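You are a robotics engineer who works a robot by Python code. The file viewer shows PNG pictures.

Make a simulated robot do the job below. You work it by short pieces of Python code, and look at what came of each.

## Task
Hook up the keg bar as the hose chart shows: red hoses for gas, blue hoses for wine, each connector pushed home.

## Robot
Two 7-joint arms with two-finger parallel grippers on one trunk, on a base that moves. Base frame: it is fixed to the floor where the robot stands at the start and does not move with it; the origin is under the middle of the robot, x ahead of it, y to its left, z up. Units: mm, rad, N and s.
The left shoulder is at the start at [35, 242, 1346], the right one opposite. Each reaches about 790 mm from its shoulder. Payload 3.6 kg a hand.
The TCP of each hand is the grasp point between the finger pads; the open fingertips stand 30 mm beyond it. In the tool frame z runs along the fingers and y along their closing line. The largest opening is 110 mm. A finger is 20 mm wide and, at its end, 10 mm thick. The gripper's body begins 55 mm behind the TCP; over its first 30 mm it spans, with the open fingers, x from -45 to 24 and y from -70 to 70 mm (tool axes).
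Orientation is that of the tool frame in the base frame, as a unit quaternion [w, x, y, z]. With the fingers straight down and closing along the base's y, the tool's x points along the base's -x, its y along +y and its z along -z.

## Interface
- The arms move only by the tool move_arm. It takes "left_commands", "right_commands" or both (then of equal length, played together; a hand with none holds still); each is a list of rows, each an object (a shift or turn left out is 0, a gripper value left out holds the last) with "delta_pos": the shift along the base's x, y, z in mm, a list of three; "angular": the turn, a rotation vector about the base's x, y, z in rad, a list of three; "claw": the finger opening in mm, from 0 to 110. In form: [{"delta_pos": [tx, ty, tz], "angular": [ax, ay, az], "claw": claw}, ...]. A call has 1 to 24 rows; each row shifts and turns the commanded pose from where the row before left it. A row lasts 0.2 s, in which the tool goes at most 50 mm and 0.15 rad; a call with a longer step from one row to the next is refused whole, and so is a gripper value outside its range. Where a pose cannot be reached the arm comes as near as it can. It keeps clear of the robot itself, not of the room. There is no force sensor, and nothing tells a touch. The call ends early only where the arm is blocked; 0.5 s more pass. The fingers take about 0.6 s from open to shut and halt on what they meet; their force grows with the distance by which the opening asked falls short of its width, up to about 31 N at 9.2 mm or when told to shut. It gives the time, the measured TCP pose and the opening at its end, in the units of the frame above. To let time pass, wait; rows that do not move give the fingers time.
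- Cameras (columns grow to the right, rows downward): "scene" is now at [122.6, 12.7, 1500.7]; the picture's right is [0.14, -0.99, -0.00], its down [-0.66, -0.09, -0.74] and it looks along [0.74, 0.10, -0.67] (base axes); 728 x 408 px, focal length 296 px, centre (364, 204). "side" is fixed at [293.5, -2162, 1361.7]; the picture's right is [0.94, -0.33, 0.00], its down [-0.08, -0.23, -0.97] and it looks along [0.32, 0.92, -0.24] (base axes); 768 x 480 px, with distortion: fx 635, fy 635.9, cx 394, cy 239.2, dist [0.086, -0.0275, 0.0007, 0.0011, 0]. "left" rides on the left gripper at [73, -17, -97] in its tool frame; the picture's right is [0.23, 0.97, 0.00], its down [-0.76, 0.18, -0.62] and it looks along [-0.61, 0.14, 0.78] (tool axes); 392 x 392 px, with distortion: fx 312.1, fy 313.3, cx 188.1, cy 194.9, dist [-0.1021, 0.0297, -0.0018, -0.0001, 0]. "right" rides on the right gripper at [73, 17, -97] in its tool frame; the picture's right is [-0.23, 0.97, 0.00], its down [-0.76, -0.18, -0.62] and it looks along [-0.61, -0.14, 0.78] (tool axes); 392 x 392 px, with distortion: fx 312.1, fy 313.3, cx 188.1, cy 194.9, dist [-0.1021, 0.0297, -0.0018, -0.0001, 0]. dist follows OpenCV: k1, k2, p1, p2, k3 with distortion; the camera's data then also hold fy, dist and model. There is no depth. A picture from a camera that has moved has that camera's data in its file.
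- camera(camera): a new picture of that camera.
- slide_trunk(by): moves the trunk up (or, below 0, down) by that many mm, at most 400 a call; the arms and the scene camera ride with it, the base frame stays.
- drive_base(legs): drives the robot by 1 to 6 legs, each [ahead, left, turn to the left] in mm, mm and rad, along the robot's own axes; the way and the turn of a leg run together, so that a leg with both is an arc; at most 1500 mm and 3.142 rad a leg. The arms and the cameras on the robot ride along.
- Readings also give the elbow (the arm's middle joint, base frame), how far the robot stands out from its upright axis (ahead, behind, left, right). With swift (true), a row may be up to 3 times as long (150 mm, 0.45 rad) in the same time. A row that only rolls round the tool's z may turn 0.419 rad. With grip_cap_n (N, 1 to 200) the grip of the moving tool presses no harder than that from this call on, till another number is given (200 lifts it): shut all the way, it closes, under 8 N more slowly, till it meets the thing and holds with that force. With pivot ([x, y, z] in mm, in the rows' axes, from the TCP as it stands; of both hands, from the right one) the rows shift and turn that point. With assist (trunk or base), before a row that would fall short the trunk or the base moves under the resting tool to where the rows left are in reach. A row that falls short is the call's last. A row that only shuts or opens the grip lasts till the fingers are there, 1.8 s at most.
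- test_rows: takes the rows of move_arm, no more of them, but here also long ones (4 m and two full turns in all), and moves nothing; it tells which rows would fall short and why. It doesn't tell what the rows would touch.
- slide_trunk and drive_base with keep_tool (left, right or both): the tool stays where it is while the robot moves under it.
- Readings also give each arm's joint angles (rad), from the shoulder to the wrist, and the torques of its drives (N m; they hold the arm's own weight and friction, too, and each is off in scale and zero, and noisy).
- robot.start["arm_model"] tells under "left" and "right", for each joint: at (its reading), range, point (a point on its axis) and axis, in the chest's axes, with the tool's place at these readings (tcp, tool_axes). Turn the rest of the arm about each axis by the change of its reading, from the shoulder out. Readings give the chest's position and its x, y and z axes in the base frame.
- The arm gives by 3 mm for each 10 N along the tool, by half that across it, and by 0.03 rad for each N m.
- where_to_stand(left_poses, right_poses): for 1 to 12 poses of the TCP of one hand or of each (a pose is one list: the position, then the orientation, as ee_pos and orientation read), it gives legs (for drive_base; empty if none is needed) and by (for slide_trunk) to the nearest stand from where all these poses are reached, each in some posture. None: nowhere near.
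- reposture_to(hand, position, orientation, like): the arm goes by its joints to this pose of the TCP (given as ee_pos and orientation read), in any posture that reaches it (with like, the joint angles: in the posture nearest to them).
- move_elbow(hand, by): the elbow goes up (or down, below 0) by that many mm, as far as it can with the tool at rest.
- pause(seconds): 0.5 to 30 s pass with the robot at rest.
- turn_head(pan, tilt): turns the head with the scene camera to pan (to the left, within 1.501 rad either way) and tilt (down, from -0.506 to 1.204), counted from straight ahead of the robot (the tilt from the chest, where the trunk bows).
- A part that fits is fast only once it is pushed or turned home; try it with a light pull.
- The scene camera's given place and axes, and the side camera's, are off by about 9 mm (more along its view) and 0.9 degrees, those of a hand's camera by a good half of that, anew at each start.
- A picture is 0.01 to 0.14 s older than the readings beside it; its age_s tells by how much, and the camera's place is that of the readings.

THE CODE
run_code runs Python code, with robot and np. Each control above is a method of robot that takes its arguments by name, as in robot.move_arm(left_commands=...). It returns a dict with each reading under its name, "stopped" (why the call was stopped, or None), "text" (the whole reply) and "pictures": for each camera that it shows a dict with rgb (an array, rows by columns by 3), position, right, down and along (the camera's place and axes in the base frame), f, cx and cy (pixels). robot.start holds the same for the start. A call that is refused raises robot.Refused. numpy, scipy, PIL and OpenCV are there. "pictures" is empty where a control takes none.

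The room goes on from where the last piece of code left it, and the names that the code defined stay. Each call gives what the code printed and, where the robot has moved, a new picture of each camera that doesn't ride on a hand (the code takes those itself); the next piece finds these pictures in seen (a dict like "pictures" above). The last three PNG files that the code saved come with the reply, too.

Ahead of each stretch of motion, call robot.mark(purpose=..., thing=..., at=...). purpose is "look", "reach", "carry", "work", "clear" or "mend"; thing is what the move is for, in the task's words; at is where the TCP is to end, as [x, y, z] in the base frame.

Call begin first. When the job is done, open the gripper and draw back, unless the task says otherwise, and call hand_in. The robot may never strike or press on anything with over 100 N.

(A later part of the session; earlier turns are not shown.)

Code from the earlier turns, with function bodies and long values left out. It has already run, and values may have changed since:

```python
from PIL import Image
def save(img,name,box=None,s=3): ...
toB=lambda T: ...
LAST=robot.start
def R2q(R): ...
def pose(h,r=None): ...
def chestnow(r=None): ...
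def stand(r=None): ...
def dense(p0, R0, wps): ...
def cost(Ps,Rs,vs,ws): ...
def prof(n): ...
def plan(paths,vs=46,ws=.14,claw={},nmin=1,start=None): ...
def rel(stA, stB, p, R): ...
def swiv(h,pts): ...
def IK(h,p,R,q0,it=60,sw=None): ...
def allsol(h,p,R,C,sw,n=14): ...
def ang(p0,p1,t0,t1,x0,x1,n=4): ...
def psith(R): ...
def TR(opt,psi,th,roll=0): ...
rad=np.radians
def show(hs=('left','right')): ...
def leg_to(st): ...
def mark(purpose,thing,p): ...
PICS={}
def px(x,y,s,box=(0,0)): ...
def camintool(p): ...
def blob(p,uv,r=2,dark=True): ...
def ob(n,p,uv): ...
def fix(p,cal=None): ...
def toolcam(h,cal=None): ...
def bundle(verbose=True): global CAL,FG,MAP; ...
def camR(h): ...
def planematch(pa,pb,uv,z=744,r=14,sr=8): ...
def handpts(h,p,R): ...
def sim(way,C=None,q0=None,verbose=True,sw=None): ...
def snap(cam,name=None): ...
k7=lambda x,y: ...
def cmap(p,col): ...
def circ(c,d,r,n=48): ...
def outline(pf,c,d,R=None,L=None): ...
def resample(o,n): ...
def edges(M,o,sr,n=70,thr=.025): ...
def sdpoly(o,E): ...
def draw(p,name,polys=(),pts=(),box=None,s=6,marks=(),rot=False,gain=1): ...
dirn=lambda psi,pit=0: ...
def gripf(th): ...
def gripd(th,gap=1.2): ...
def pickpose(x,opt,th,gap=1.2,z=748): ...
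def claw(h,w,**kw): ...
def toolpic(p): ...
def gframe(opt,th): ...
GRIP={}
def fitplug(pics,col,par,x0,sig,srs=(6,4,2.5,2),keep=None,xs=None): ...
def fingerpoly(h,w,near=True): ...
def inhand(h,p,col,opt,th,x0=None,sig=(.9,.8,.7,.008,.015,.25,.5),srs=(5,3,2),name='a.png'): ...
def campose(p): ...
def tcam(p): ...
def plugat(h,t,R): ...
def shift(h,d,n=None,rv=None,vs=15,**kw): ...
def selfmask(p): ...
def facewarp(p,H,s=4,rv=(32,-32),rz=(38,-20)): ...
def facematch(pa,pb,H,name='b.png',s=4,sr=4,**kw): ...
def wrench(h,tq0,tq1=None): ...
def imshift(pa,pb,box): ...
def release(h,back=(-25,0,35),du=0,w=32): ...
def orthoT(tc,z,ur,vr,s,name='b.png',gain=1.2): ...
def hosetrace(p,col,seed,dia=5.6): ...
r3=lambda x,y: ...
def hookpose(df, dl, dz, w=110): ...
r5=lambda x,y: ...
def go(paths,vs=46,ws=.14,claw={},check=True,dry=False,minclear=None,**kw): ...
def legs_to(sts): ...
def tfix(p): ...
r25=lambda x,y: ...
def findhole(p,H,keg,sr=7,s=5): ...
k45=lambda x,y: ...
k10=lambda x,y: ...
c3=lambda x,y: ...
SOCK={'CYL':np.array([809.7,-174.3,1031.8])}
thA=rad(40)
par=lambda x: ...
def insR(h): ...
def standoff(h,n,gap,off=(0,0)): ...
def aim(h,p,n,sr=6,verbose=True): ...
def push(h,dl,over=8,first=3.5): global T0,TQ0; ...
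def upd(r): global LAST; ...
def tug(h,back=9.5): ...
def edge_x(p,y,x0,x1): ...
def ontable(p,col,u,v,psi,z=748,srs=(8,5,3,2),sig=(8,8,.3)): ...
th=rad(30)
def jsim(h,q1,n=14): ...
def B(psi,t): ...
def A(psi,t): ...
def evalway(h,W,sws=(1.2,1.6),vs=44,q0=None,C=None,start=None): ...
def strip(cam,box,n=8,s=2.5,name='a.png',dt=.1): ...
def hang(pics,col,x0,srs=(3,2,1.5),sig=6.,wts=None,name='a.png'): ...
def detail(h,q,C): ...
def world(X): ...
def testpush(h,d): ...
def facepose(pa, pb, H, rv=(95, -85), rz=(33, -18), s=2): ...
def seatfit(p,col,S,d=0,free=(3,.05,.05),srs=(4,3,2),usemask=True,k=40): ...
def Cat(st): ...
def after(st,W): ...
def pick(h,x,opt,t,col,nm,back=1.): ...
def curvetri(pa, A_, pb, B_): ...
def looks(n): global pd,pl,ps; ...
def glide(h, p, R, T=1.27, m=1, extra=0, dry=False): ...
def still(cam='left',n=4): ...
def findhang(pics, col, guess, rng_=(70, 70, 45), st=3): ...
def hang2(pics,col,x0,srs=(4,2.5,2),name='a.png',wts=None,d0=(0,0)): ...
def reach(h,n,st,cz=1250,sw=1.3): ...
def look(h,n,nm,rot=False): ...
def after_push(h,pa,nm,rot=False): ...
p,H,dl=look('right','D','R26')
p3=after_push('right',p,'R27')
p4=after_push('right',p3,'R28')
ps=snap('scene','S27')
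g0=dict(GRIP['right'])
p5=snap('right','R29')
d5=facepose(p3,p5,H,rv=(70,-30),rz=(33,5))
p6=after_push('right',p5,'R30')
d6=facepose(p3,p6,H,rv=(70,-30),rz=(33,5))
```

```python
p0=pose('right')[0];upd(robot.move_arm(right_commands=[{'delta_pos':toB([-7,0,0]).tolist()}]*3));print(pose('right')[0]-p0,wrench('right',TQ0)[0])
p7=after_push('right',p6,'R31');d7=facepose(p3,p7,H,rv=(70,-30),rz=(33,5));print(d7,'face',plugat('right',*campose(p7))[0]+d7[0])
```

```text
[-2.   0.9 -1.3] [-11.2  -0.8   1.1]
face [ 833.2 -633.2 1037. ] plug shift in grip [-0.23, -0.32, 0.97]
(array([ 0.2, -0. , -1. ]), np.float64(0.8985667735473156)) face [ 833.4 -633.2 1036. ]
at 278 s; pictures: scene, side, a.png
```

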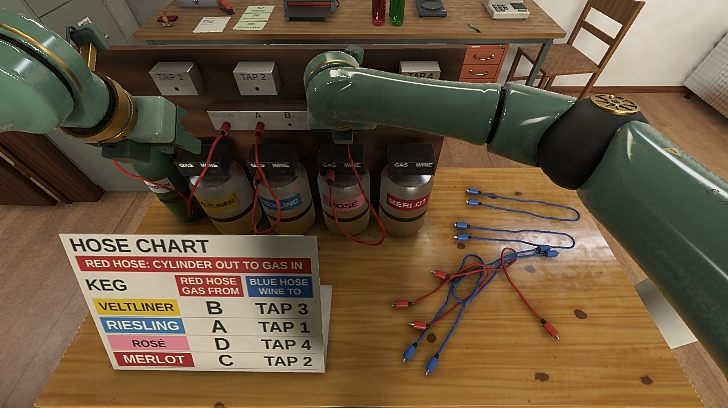

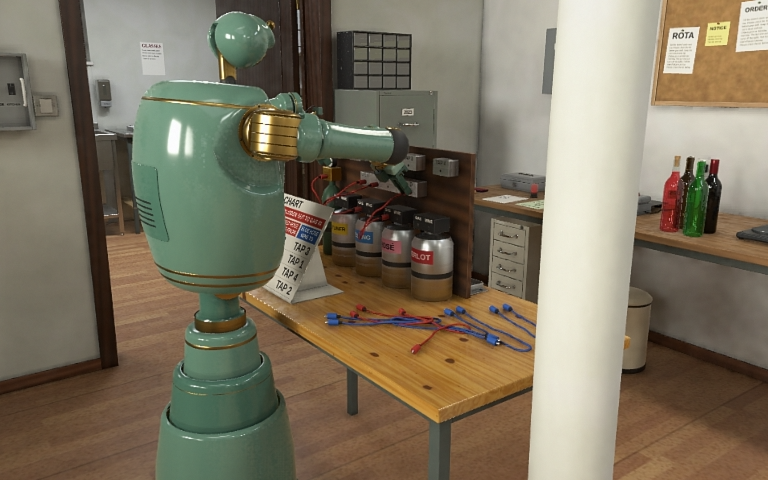

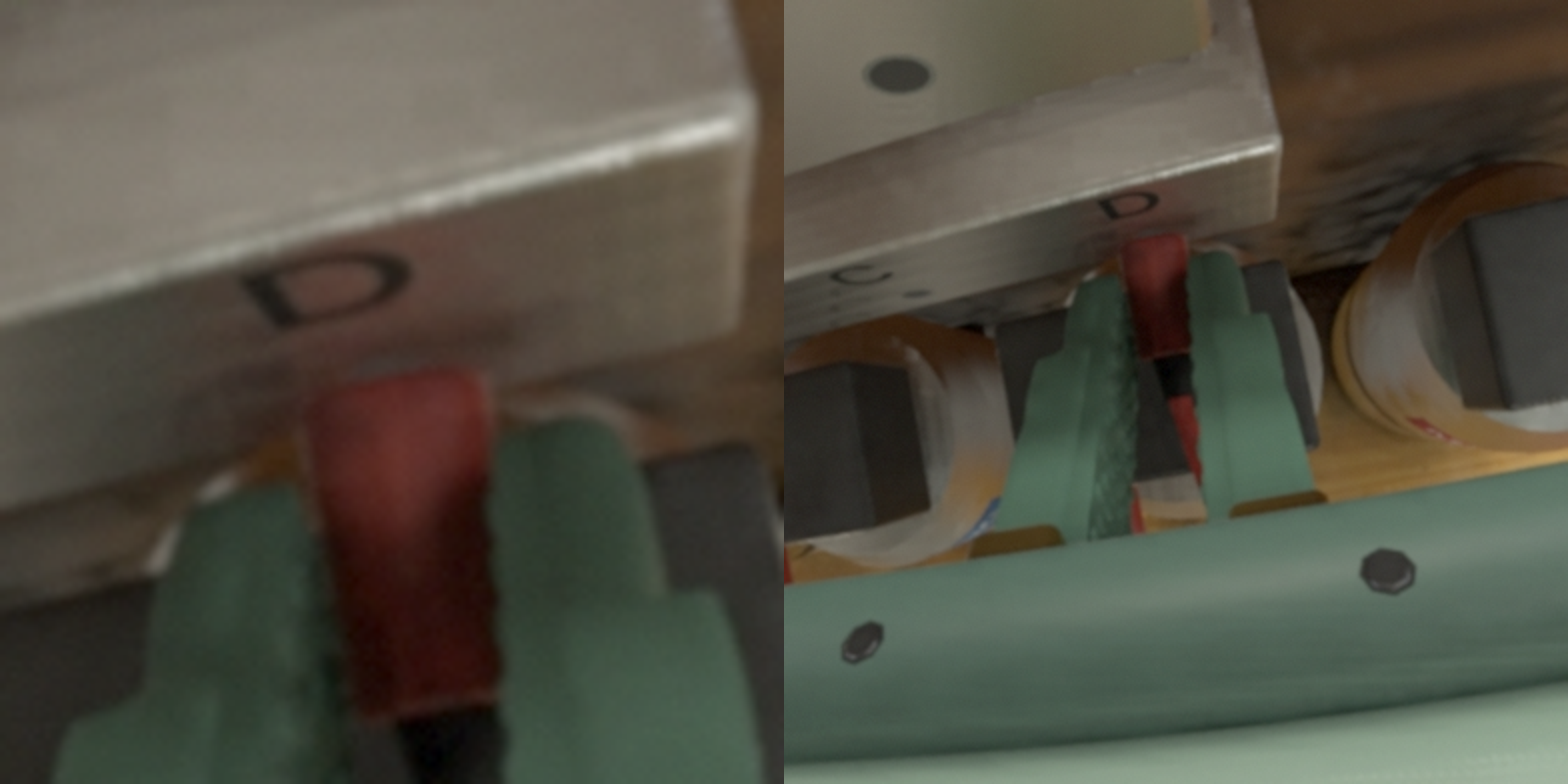

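```python
upd(robot.move_arm(right_commands=[{'delta_pos':toB([17/3,0,0]).tolist()}]*3));print(wrench('right',TQ0)[0])
p8=after_push('right',p6,'R32');d8=facepose(p3,p8,H,rv=(70,-30),rz=(33,5));print(d8,'face',plugat('right',*campose(p8))[0]+d8[0])
def letgo(h,ease,w=32):
    upd(robot.move_arm(**{h+'_commands':[{'delta_pos':toB([-ease/2,0,0]).tolist()}]*2+[{'claw':w}]}));print(h,'open',LAST[h+'_gripper_width'],pose(h)[0]);GRIP.pop(h,None)
mark('clear','red hose at manifold D',[650,-850,1100])
letgo('right',10)
p9=snap('right','R33');draw(p9,'b.png',box=(110,50,270,210),s=5,gain=1.4)
```

```text
[20.2  6.8  0.6]
face [ 835.8 -632.8 1036.5] plug shift in grip [-0.1, -0.47, 0.97]
(array([-0.2, -0.3, -0.6]), np.float64(0.9426999416425672)) face [ 835.5 -633.1 1035.9]
right open 32.4 [ 802.2 -630.7 1057.8]
at 280 s; pictures: scene, side, a.png, b.png
```

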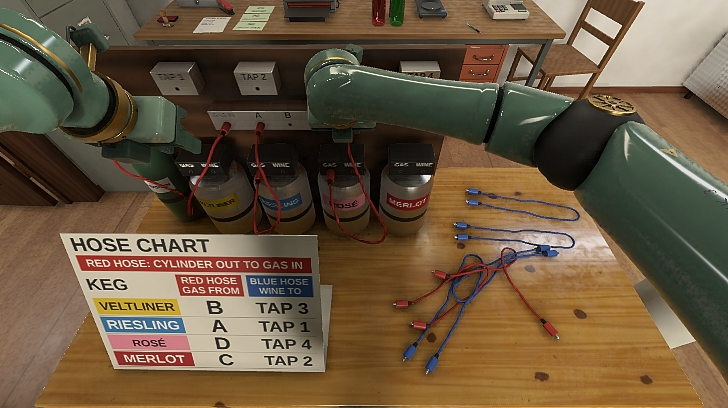

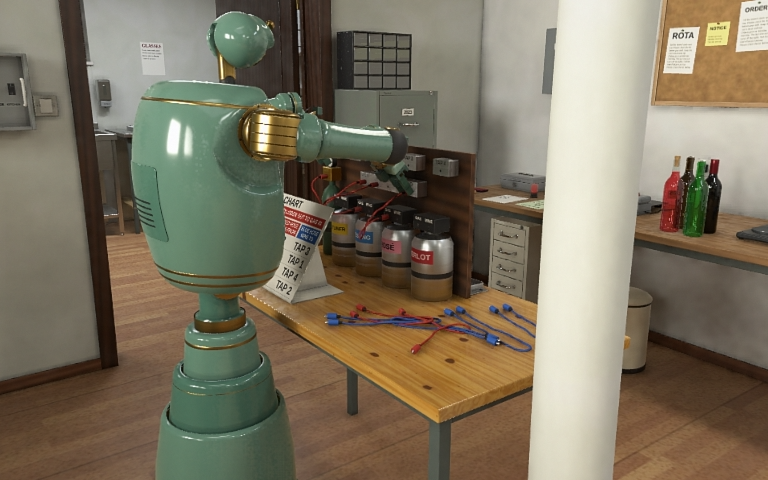

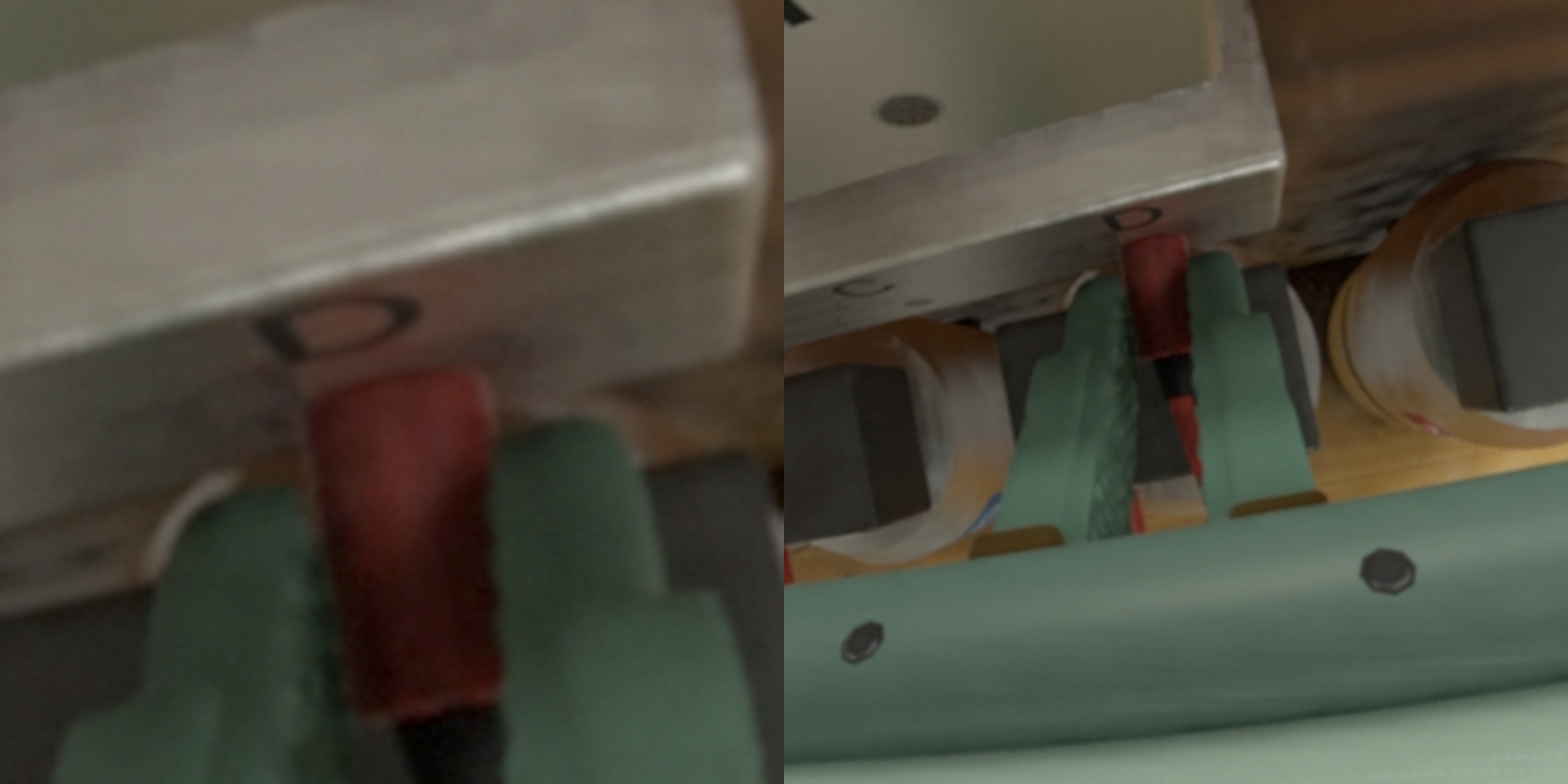

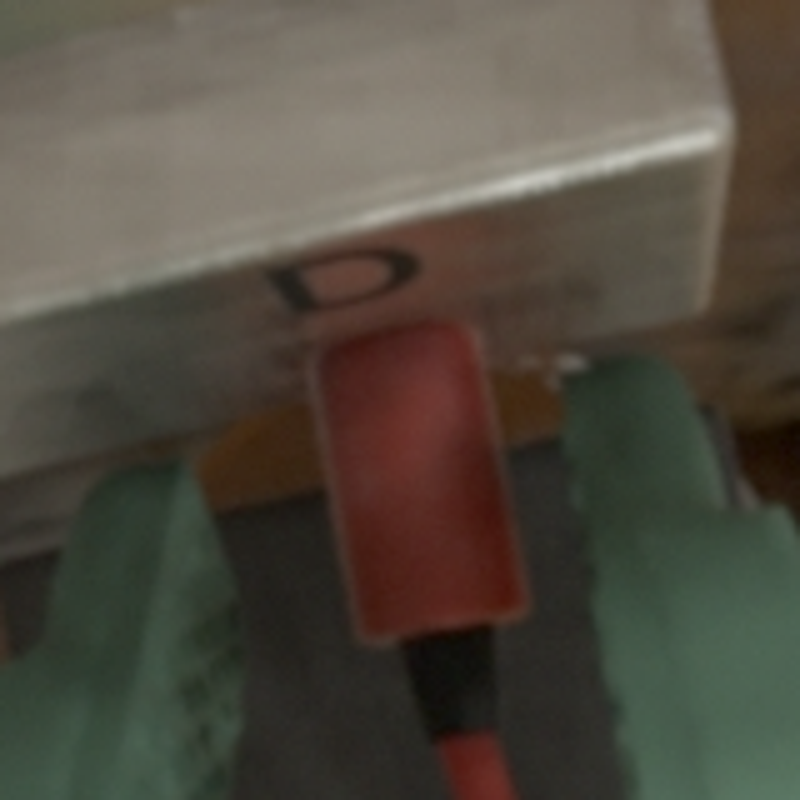

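```python
pR,RR=pose('right');stK=[190,-790,0]
go({'right':[(pR+[-30,0,42],RR),([700,-670,1120],A(-20,28)),([640,-715,1080],A(-50,8))]},vs=44)
mark('reach','red hose (Merlot GAS to manifold C), first connector',[568,-766,772])
upd(robot.drive_base(legs=legs_to([stK])));show()
pr=snap('right','R34');draw(pr,'a.png',s=2.5,gain=1.2)
ps=snap('scene','S28');x,O,E,res=ontable(ps,'red',568,-752,rad(91));print(x,np.degrees(x[2]),res)
```

```text
right rows 10 bad [] clear (30, 'taps', 0) maxdq 0.21 q [1.62, 0.31, -1.46, 1.74, 2.21, -2.2, -0.08] elbow [ 553.  -974.3 1240.3]
arm-arm 124
right at [ 640.8 -715.7 1079.5] err [ 0.8 -0.7 -0.5] rot err [ 0.   0.1 -0.3] w 32.4
t 284.0 stand [190.058, -790.854, -0.001] chest [ 224.8 -786.7 1253.4]
left [ 656.9 -514.3 1134.1] yaw of y -0.3 tilt 34.7 w 31.6 q [1.52, 1.16, -1.26, 2.26, 1.65, -1.75, -1.51] sw 1.42 elbow [ 395.7 -271.2 1238.4] (153, 'chart')
right [ 637.2 -839.5 1079.6] yaw of y -50.6 tilt 8.0 w 32.4 q [1.78, 0.31, -1.65, 1.74, 2.21, -1.96, -0.2] sw 1.72 elbow [  548.9 -1098.7  1285.3] (138, 'taps')
[ 566.5 -751.1    1.6] 91.80625099519672 0.21474136961066875
at 284 s; pictures: scene, side, a.png
```

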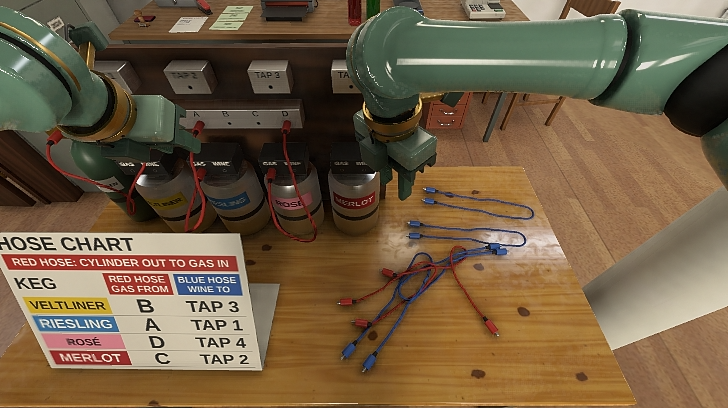

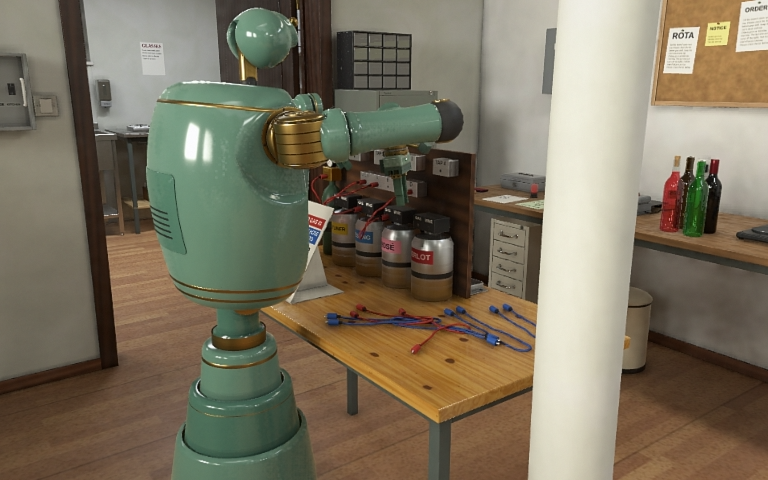

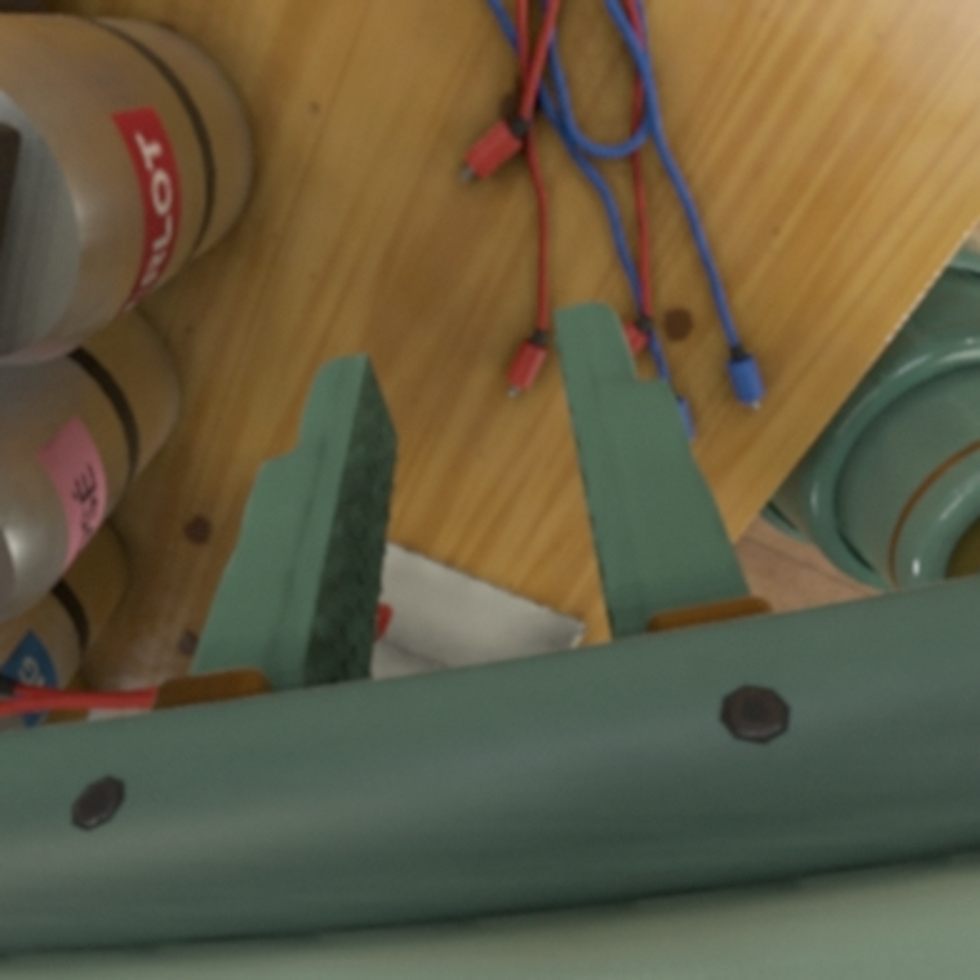

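```python
pg,Rg=pickpose(x,'B',th);hv=pg-Rg[:,2]*22+[0,0,24]
go({'right':[(hv+[12,-20,70],B(98,24)),(hv,Rg)]},vs=46);show(('right',))
p=snap('right','R35');x,O,E,res=ontable(p,'red',*x);print(x,np.degrees(x[2]),res,len(E))
draw(p,'a.png',[O],[E],None,2.5,gain=1.2)
```

```text
right rows 9 bad [] clear (102, 'keg', 4) maxdq 0.16 q [1.26, 0.37, -1.96, 1.63, 1.42, -0.68, -0.07] elbow [  515.  -1116.6  1122.9]
arm-arm 194
right at [ 569.1 -777.1  814.9] err [ 1.8 -1.  -0.3] rot err [ 0.  -0.3 -0.1] w 32.4
t 286.1 stand [189.993, -790.729, -0.001] chest [ 224.9 -788.  1253.4]
right [ 569.1 -777.1  814.9] yaw of y -88.3 tilt -30.0 w 32.4 q [0.95, 0.42, -1.54, 1.64, 1.37, -1.02, -0.14] sw 1.31 elbow [  465.6 -1130.   1056.4] (106, 'table')
[ 568.4 -751.8    1.6] 93.0829535983793 0.2752524959474202 60
at 286 s; pictures: scene, side, a.png
```

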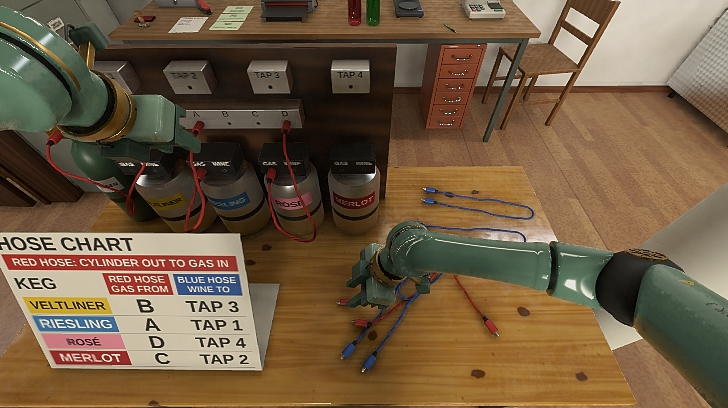

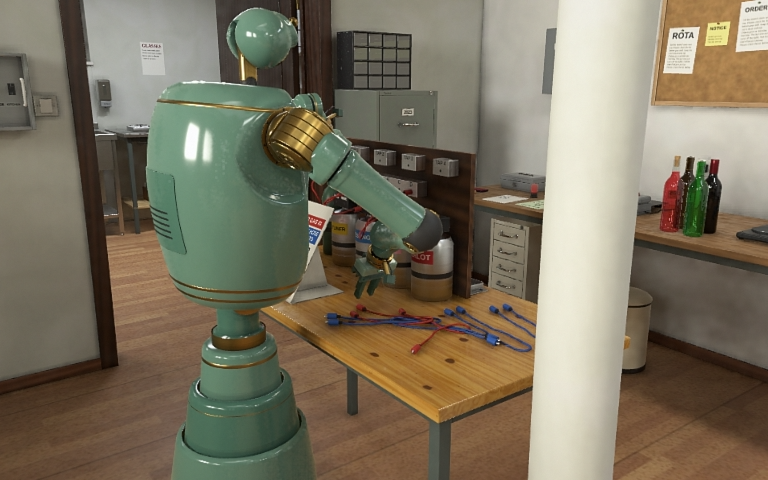

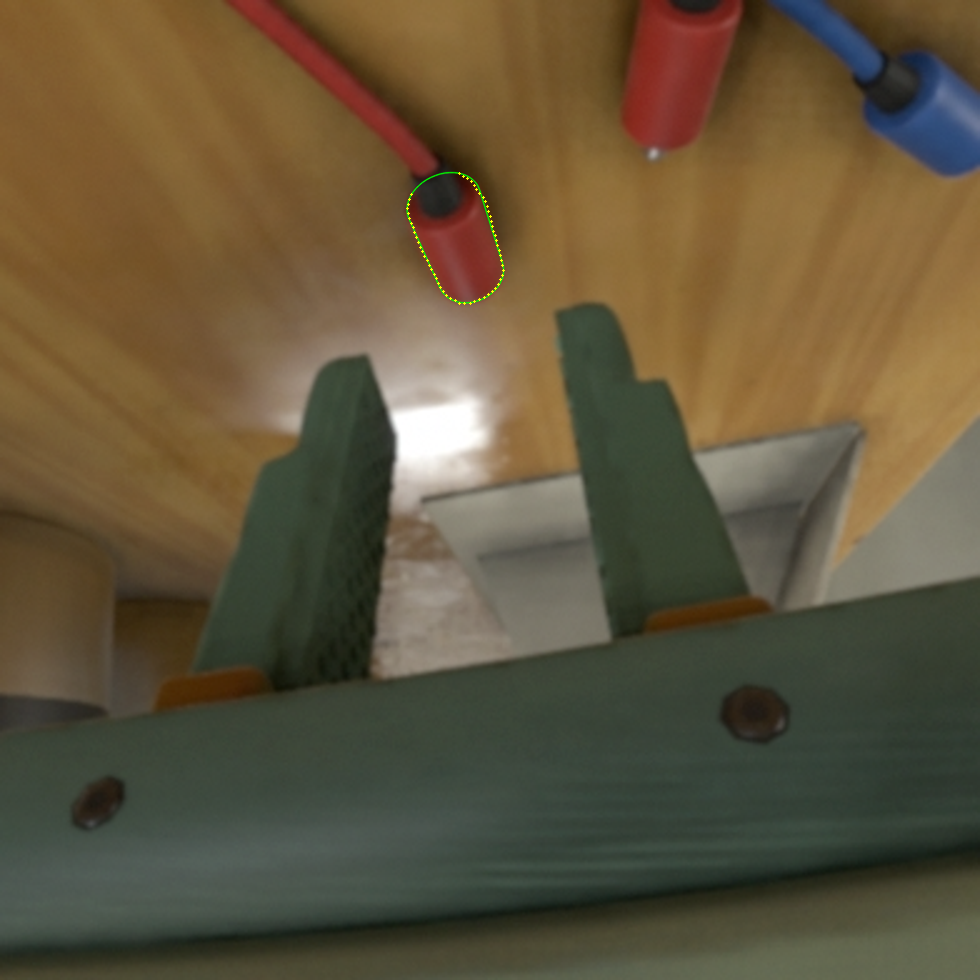

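```python
p=pick('right',x,'B',th,'red','R36',back=1.5)
Image.open('a.png').save('d.png')
pg,Rg=pose('right')
mark('carry','red hose (Merlot GAS to manifold C), out of the pile',[660,-990,1290])
go({'right':[(pg+[5,-8,70],Rg),([605,-830,930],B(80,30)),([635,-880,1030],B(60,30))]},vs=26)
ps=snap('scene','S29');save(ps['rgb'],'b.png',(270,100,600,408),3)
pd=snap('side','D29');save(pd['rgb'],'c.png',(290,170,550,400),3.8)
```

```text
right rows 3 bad [] clear (62, 'table', 3) maxdq 0.06 q [0.91, 0.34, -1.57, 1.46, 1.38, -0.92, -0.3] elbow [  463.2 -1107.8  1042.5]
arm-arm 303
right at [ 568.2 -766.4  772.4] err [-1.1  1.   0.2] rot err [-0.1  0.3 -0.1] w 32.4
right width 14.3
right in hand f,l,up [ 15.6   0.  -24.9] prior [ 15.3   0.  -24.8] yaw,pitch [ 0.3 -0.6] R,L [ 7.6 25.4] res 0.46 31
right rows 13 bad [] clear (63, 'table', 0) maxdq 0.1 q [1.19, 0.75, -1.2, 2.08, 1.61, -1.48, 0.63] elbow [  468.1 -1222.   1148.2]
arm-arm 282
right at [ 636.5 -880.  1030.7] err [ 1.5 -0.   0.7] rot err [ 0.  -0.3  0.2] w 14.3
at 291 s; pictures: scene, side, d.png, b.png, c.png
```

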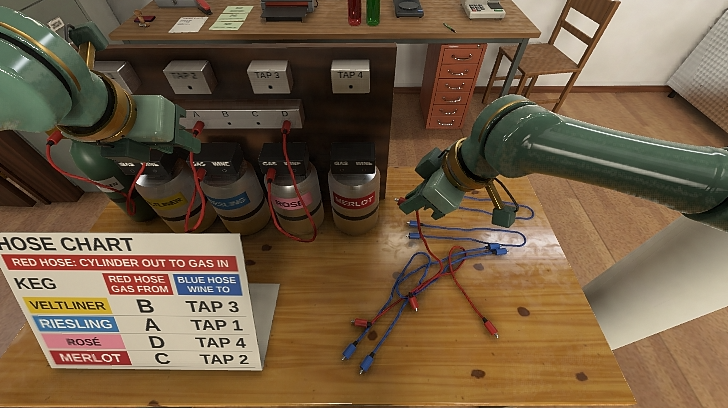

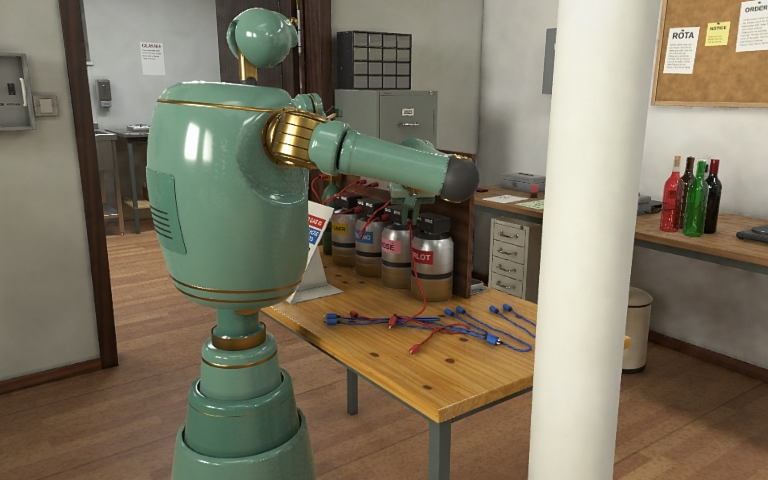

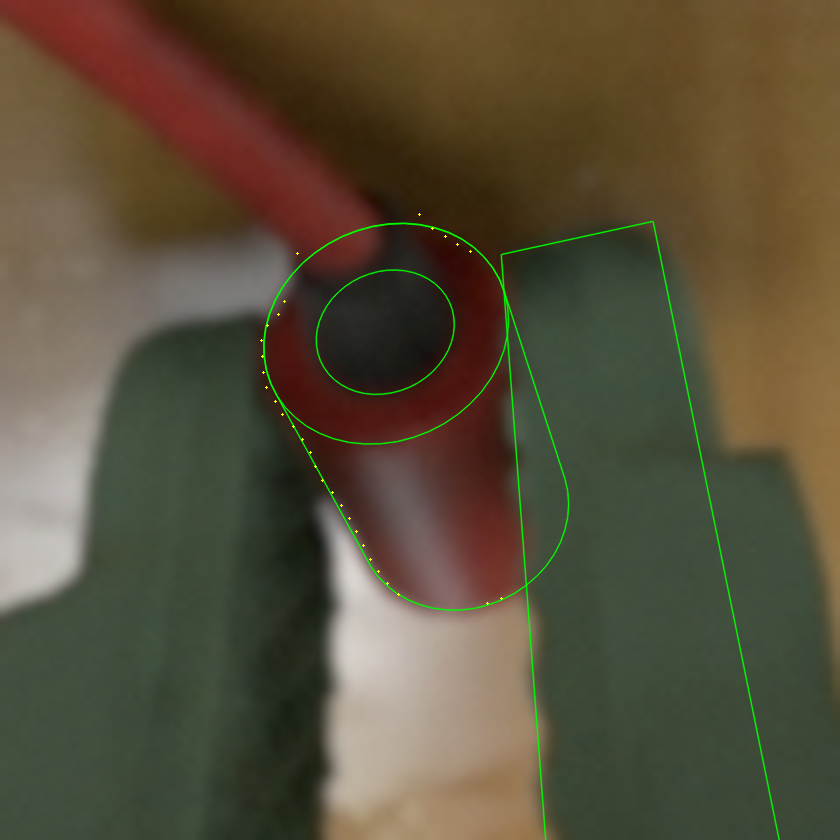

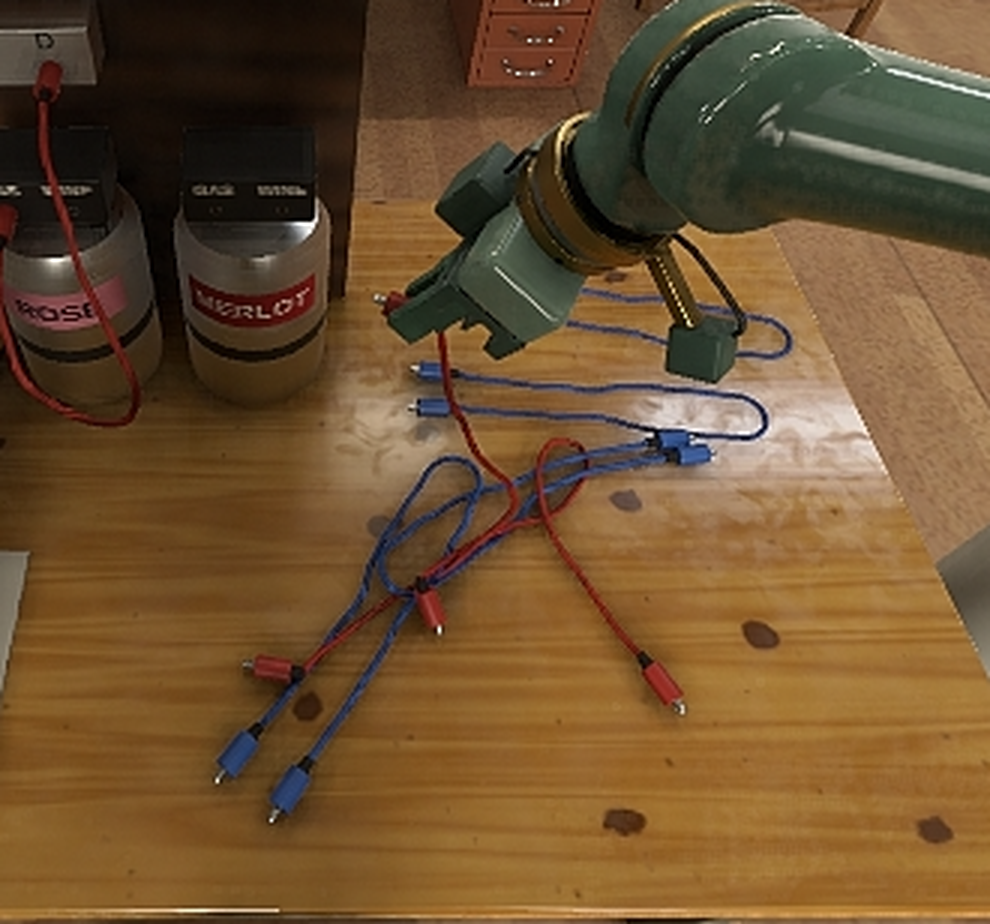

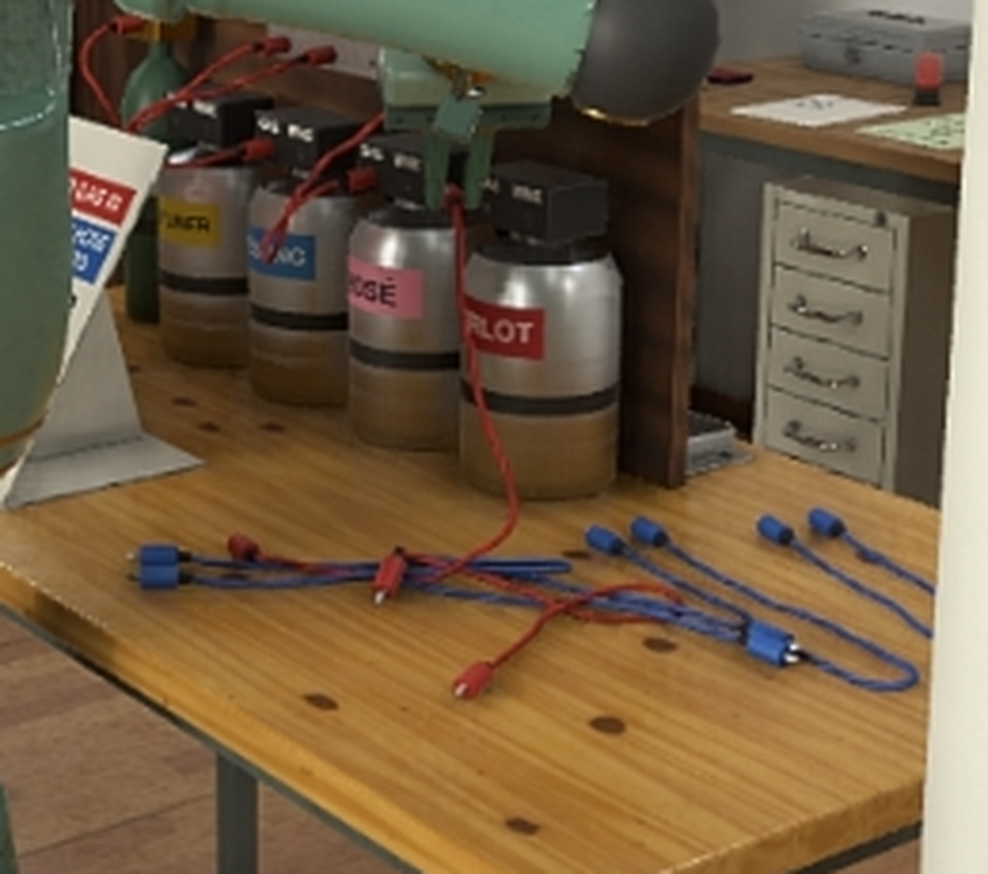

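```python
W={'right':[([665,-960,1110],B(40,32)),([690,-1020,1200],B(15,36))],'left':[([605,-680,1120],B(-140,0)),([560,-810,1010],B(-90,35))]}
go(W,vs=26,claw={'left':38})
looks('51')
```

```text
right rows 16 bad [] clear (99, 'pillar', 8) maxdq 0.06 q [1.75, 1.02, -1.32, 2.08, 1.82, -1.67, 1.31] elbow [  428.7 -1281.5  1275.1]
left rows 16 bad [] clear (91, 'chart', 14) maxdq 0.23 q [1.33, 0.53, -1.49, 2.05, 1.64, -1.19, 0.25] elbow [ 514.4 -415.2 1159.5]
arm-arm 168
right at [  689.3 -1020.5  1199.5] err [-0.7 -0.5 -0.5] rot err [-0.1  0.2 -0.1] w 14.3
left at [ 561.2 -810.1 1010. ] err [ 1.2 -0.1  0. ] rot err [ 0.  -0.1  0. ] w 37.3
at 295 s; pictures: scene, side, a.png, b.png, c.png
```

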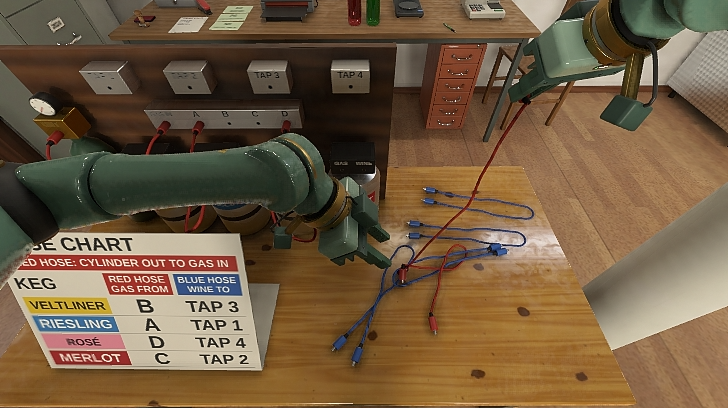

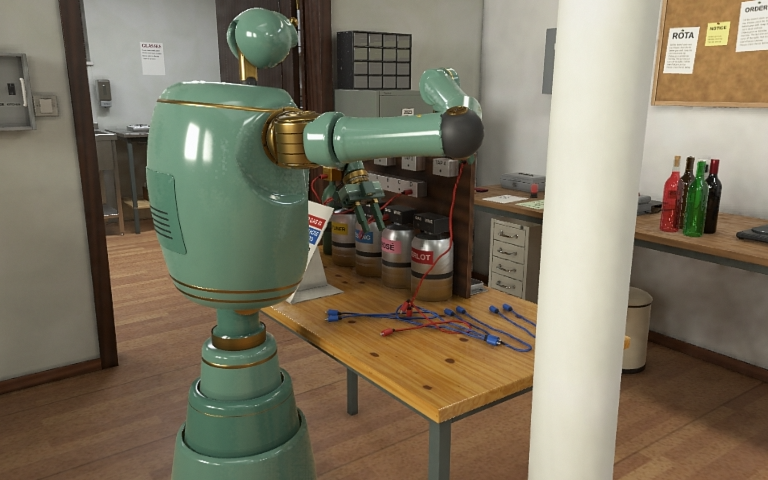

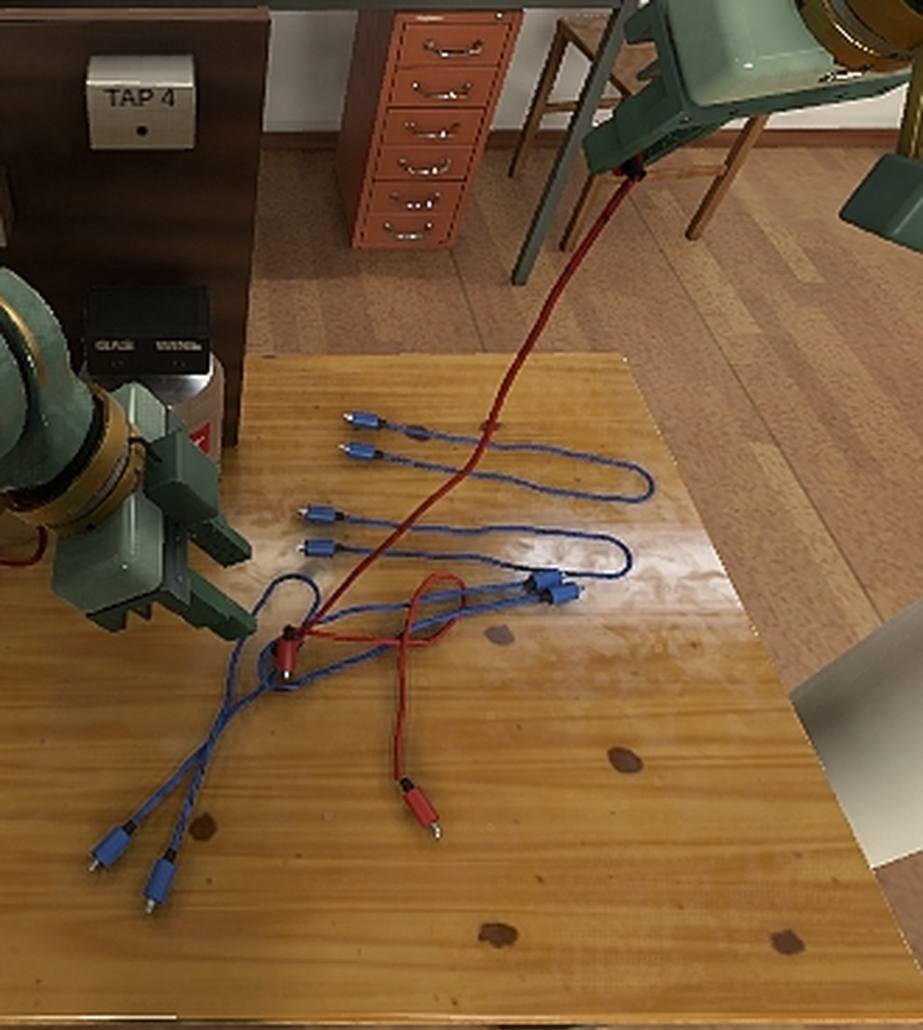

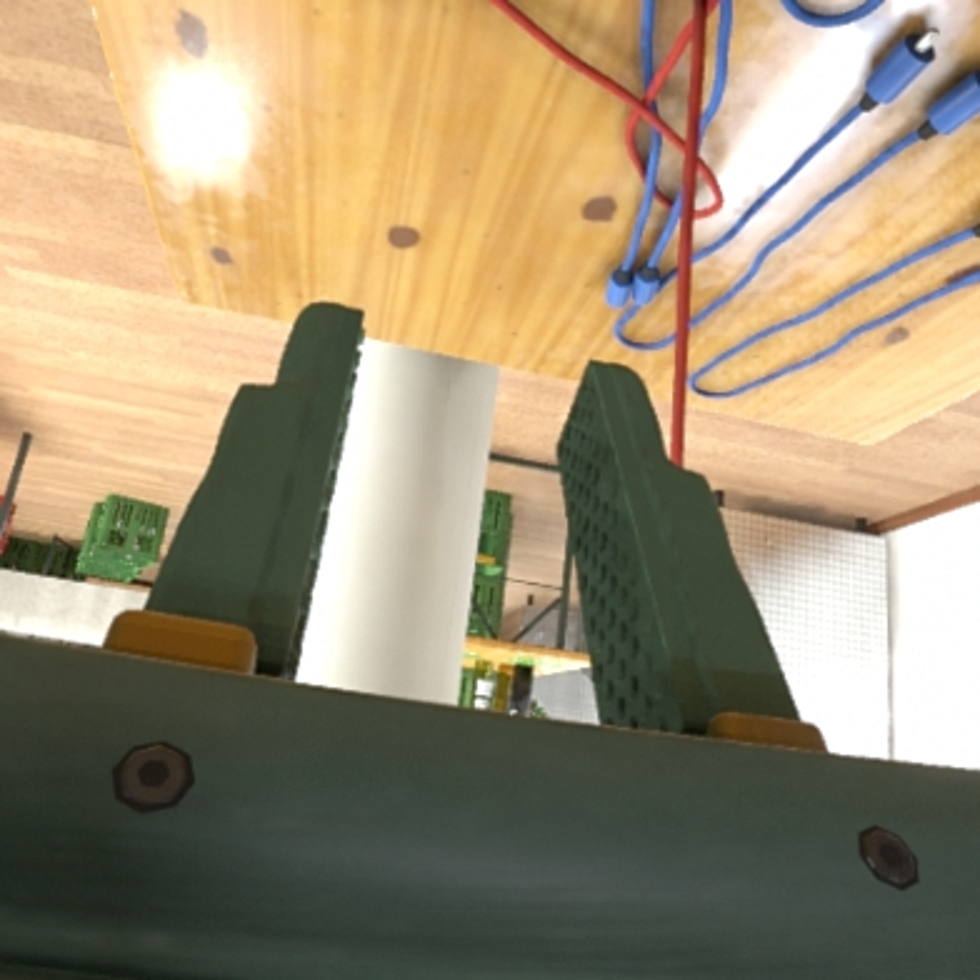

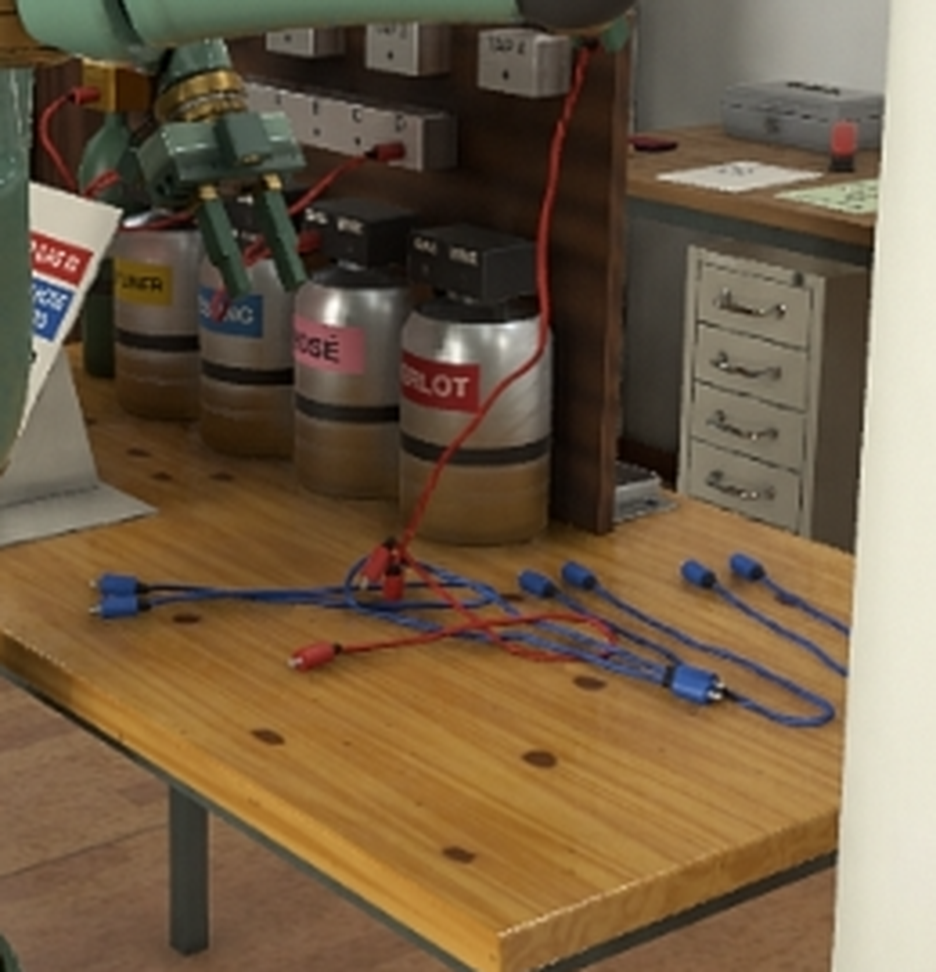

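```python
go({'right':[([675,-1005,1260],B(8,40)),([660,-990,1300],B(5,42))]},vs=16)
looks('52')
```

```text
right rows 8 bad [] clear (100, 'pillar', 0) maxdq 0.07 q [1.95, 0.88, -1.21, 2.11, 2.03, -2.04, 1.79] elbow [  452.4 -1252.6  1322.8]
arm-arm 217
right at [ 661.  -989.6 1300.6] err [1.  0.4 0.6] rot err [ 0.1 -0.1 -0.1] w 14.3
at 299 s; pictures: scene, side, a.png, b.png, c.png
```

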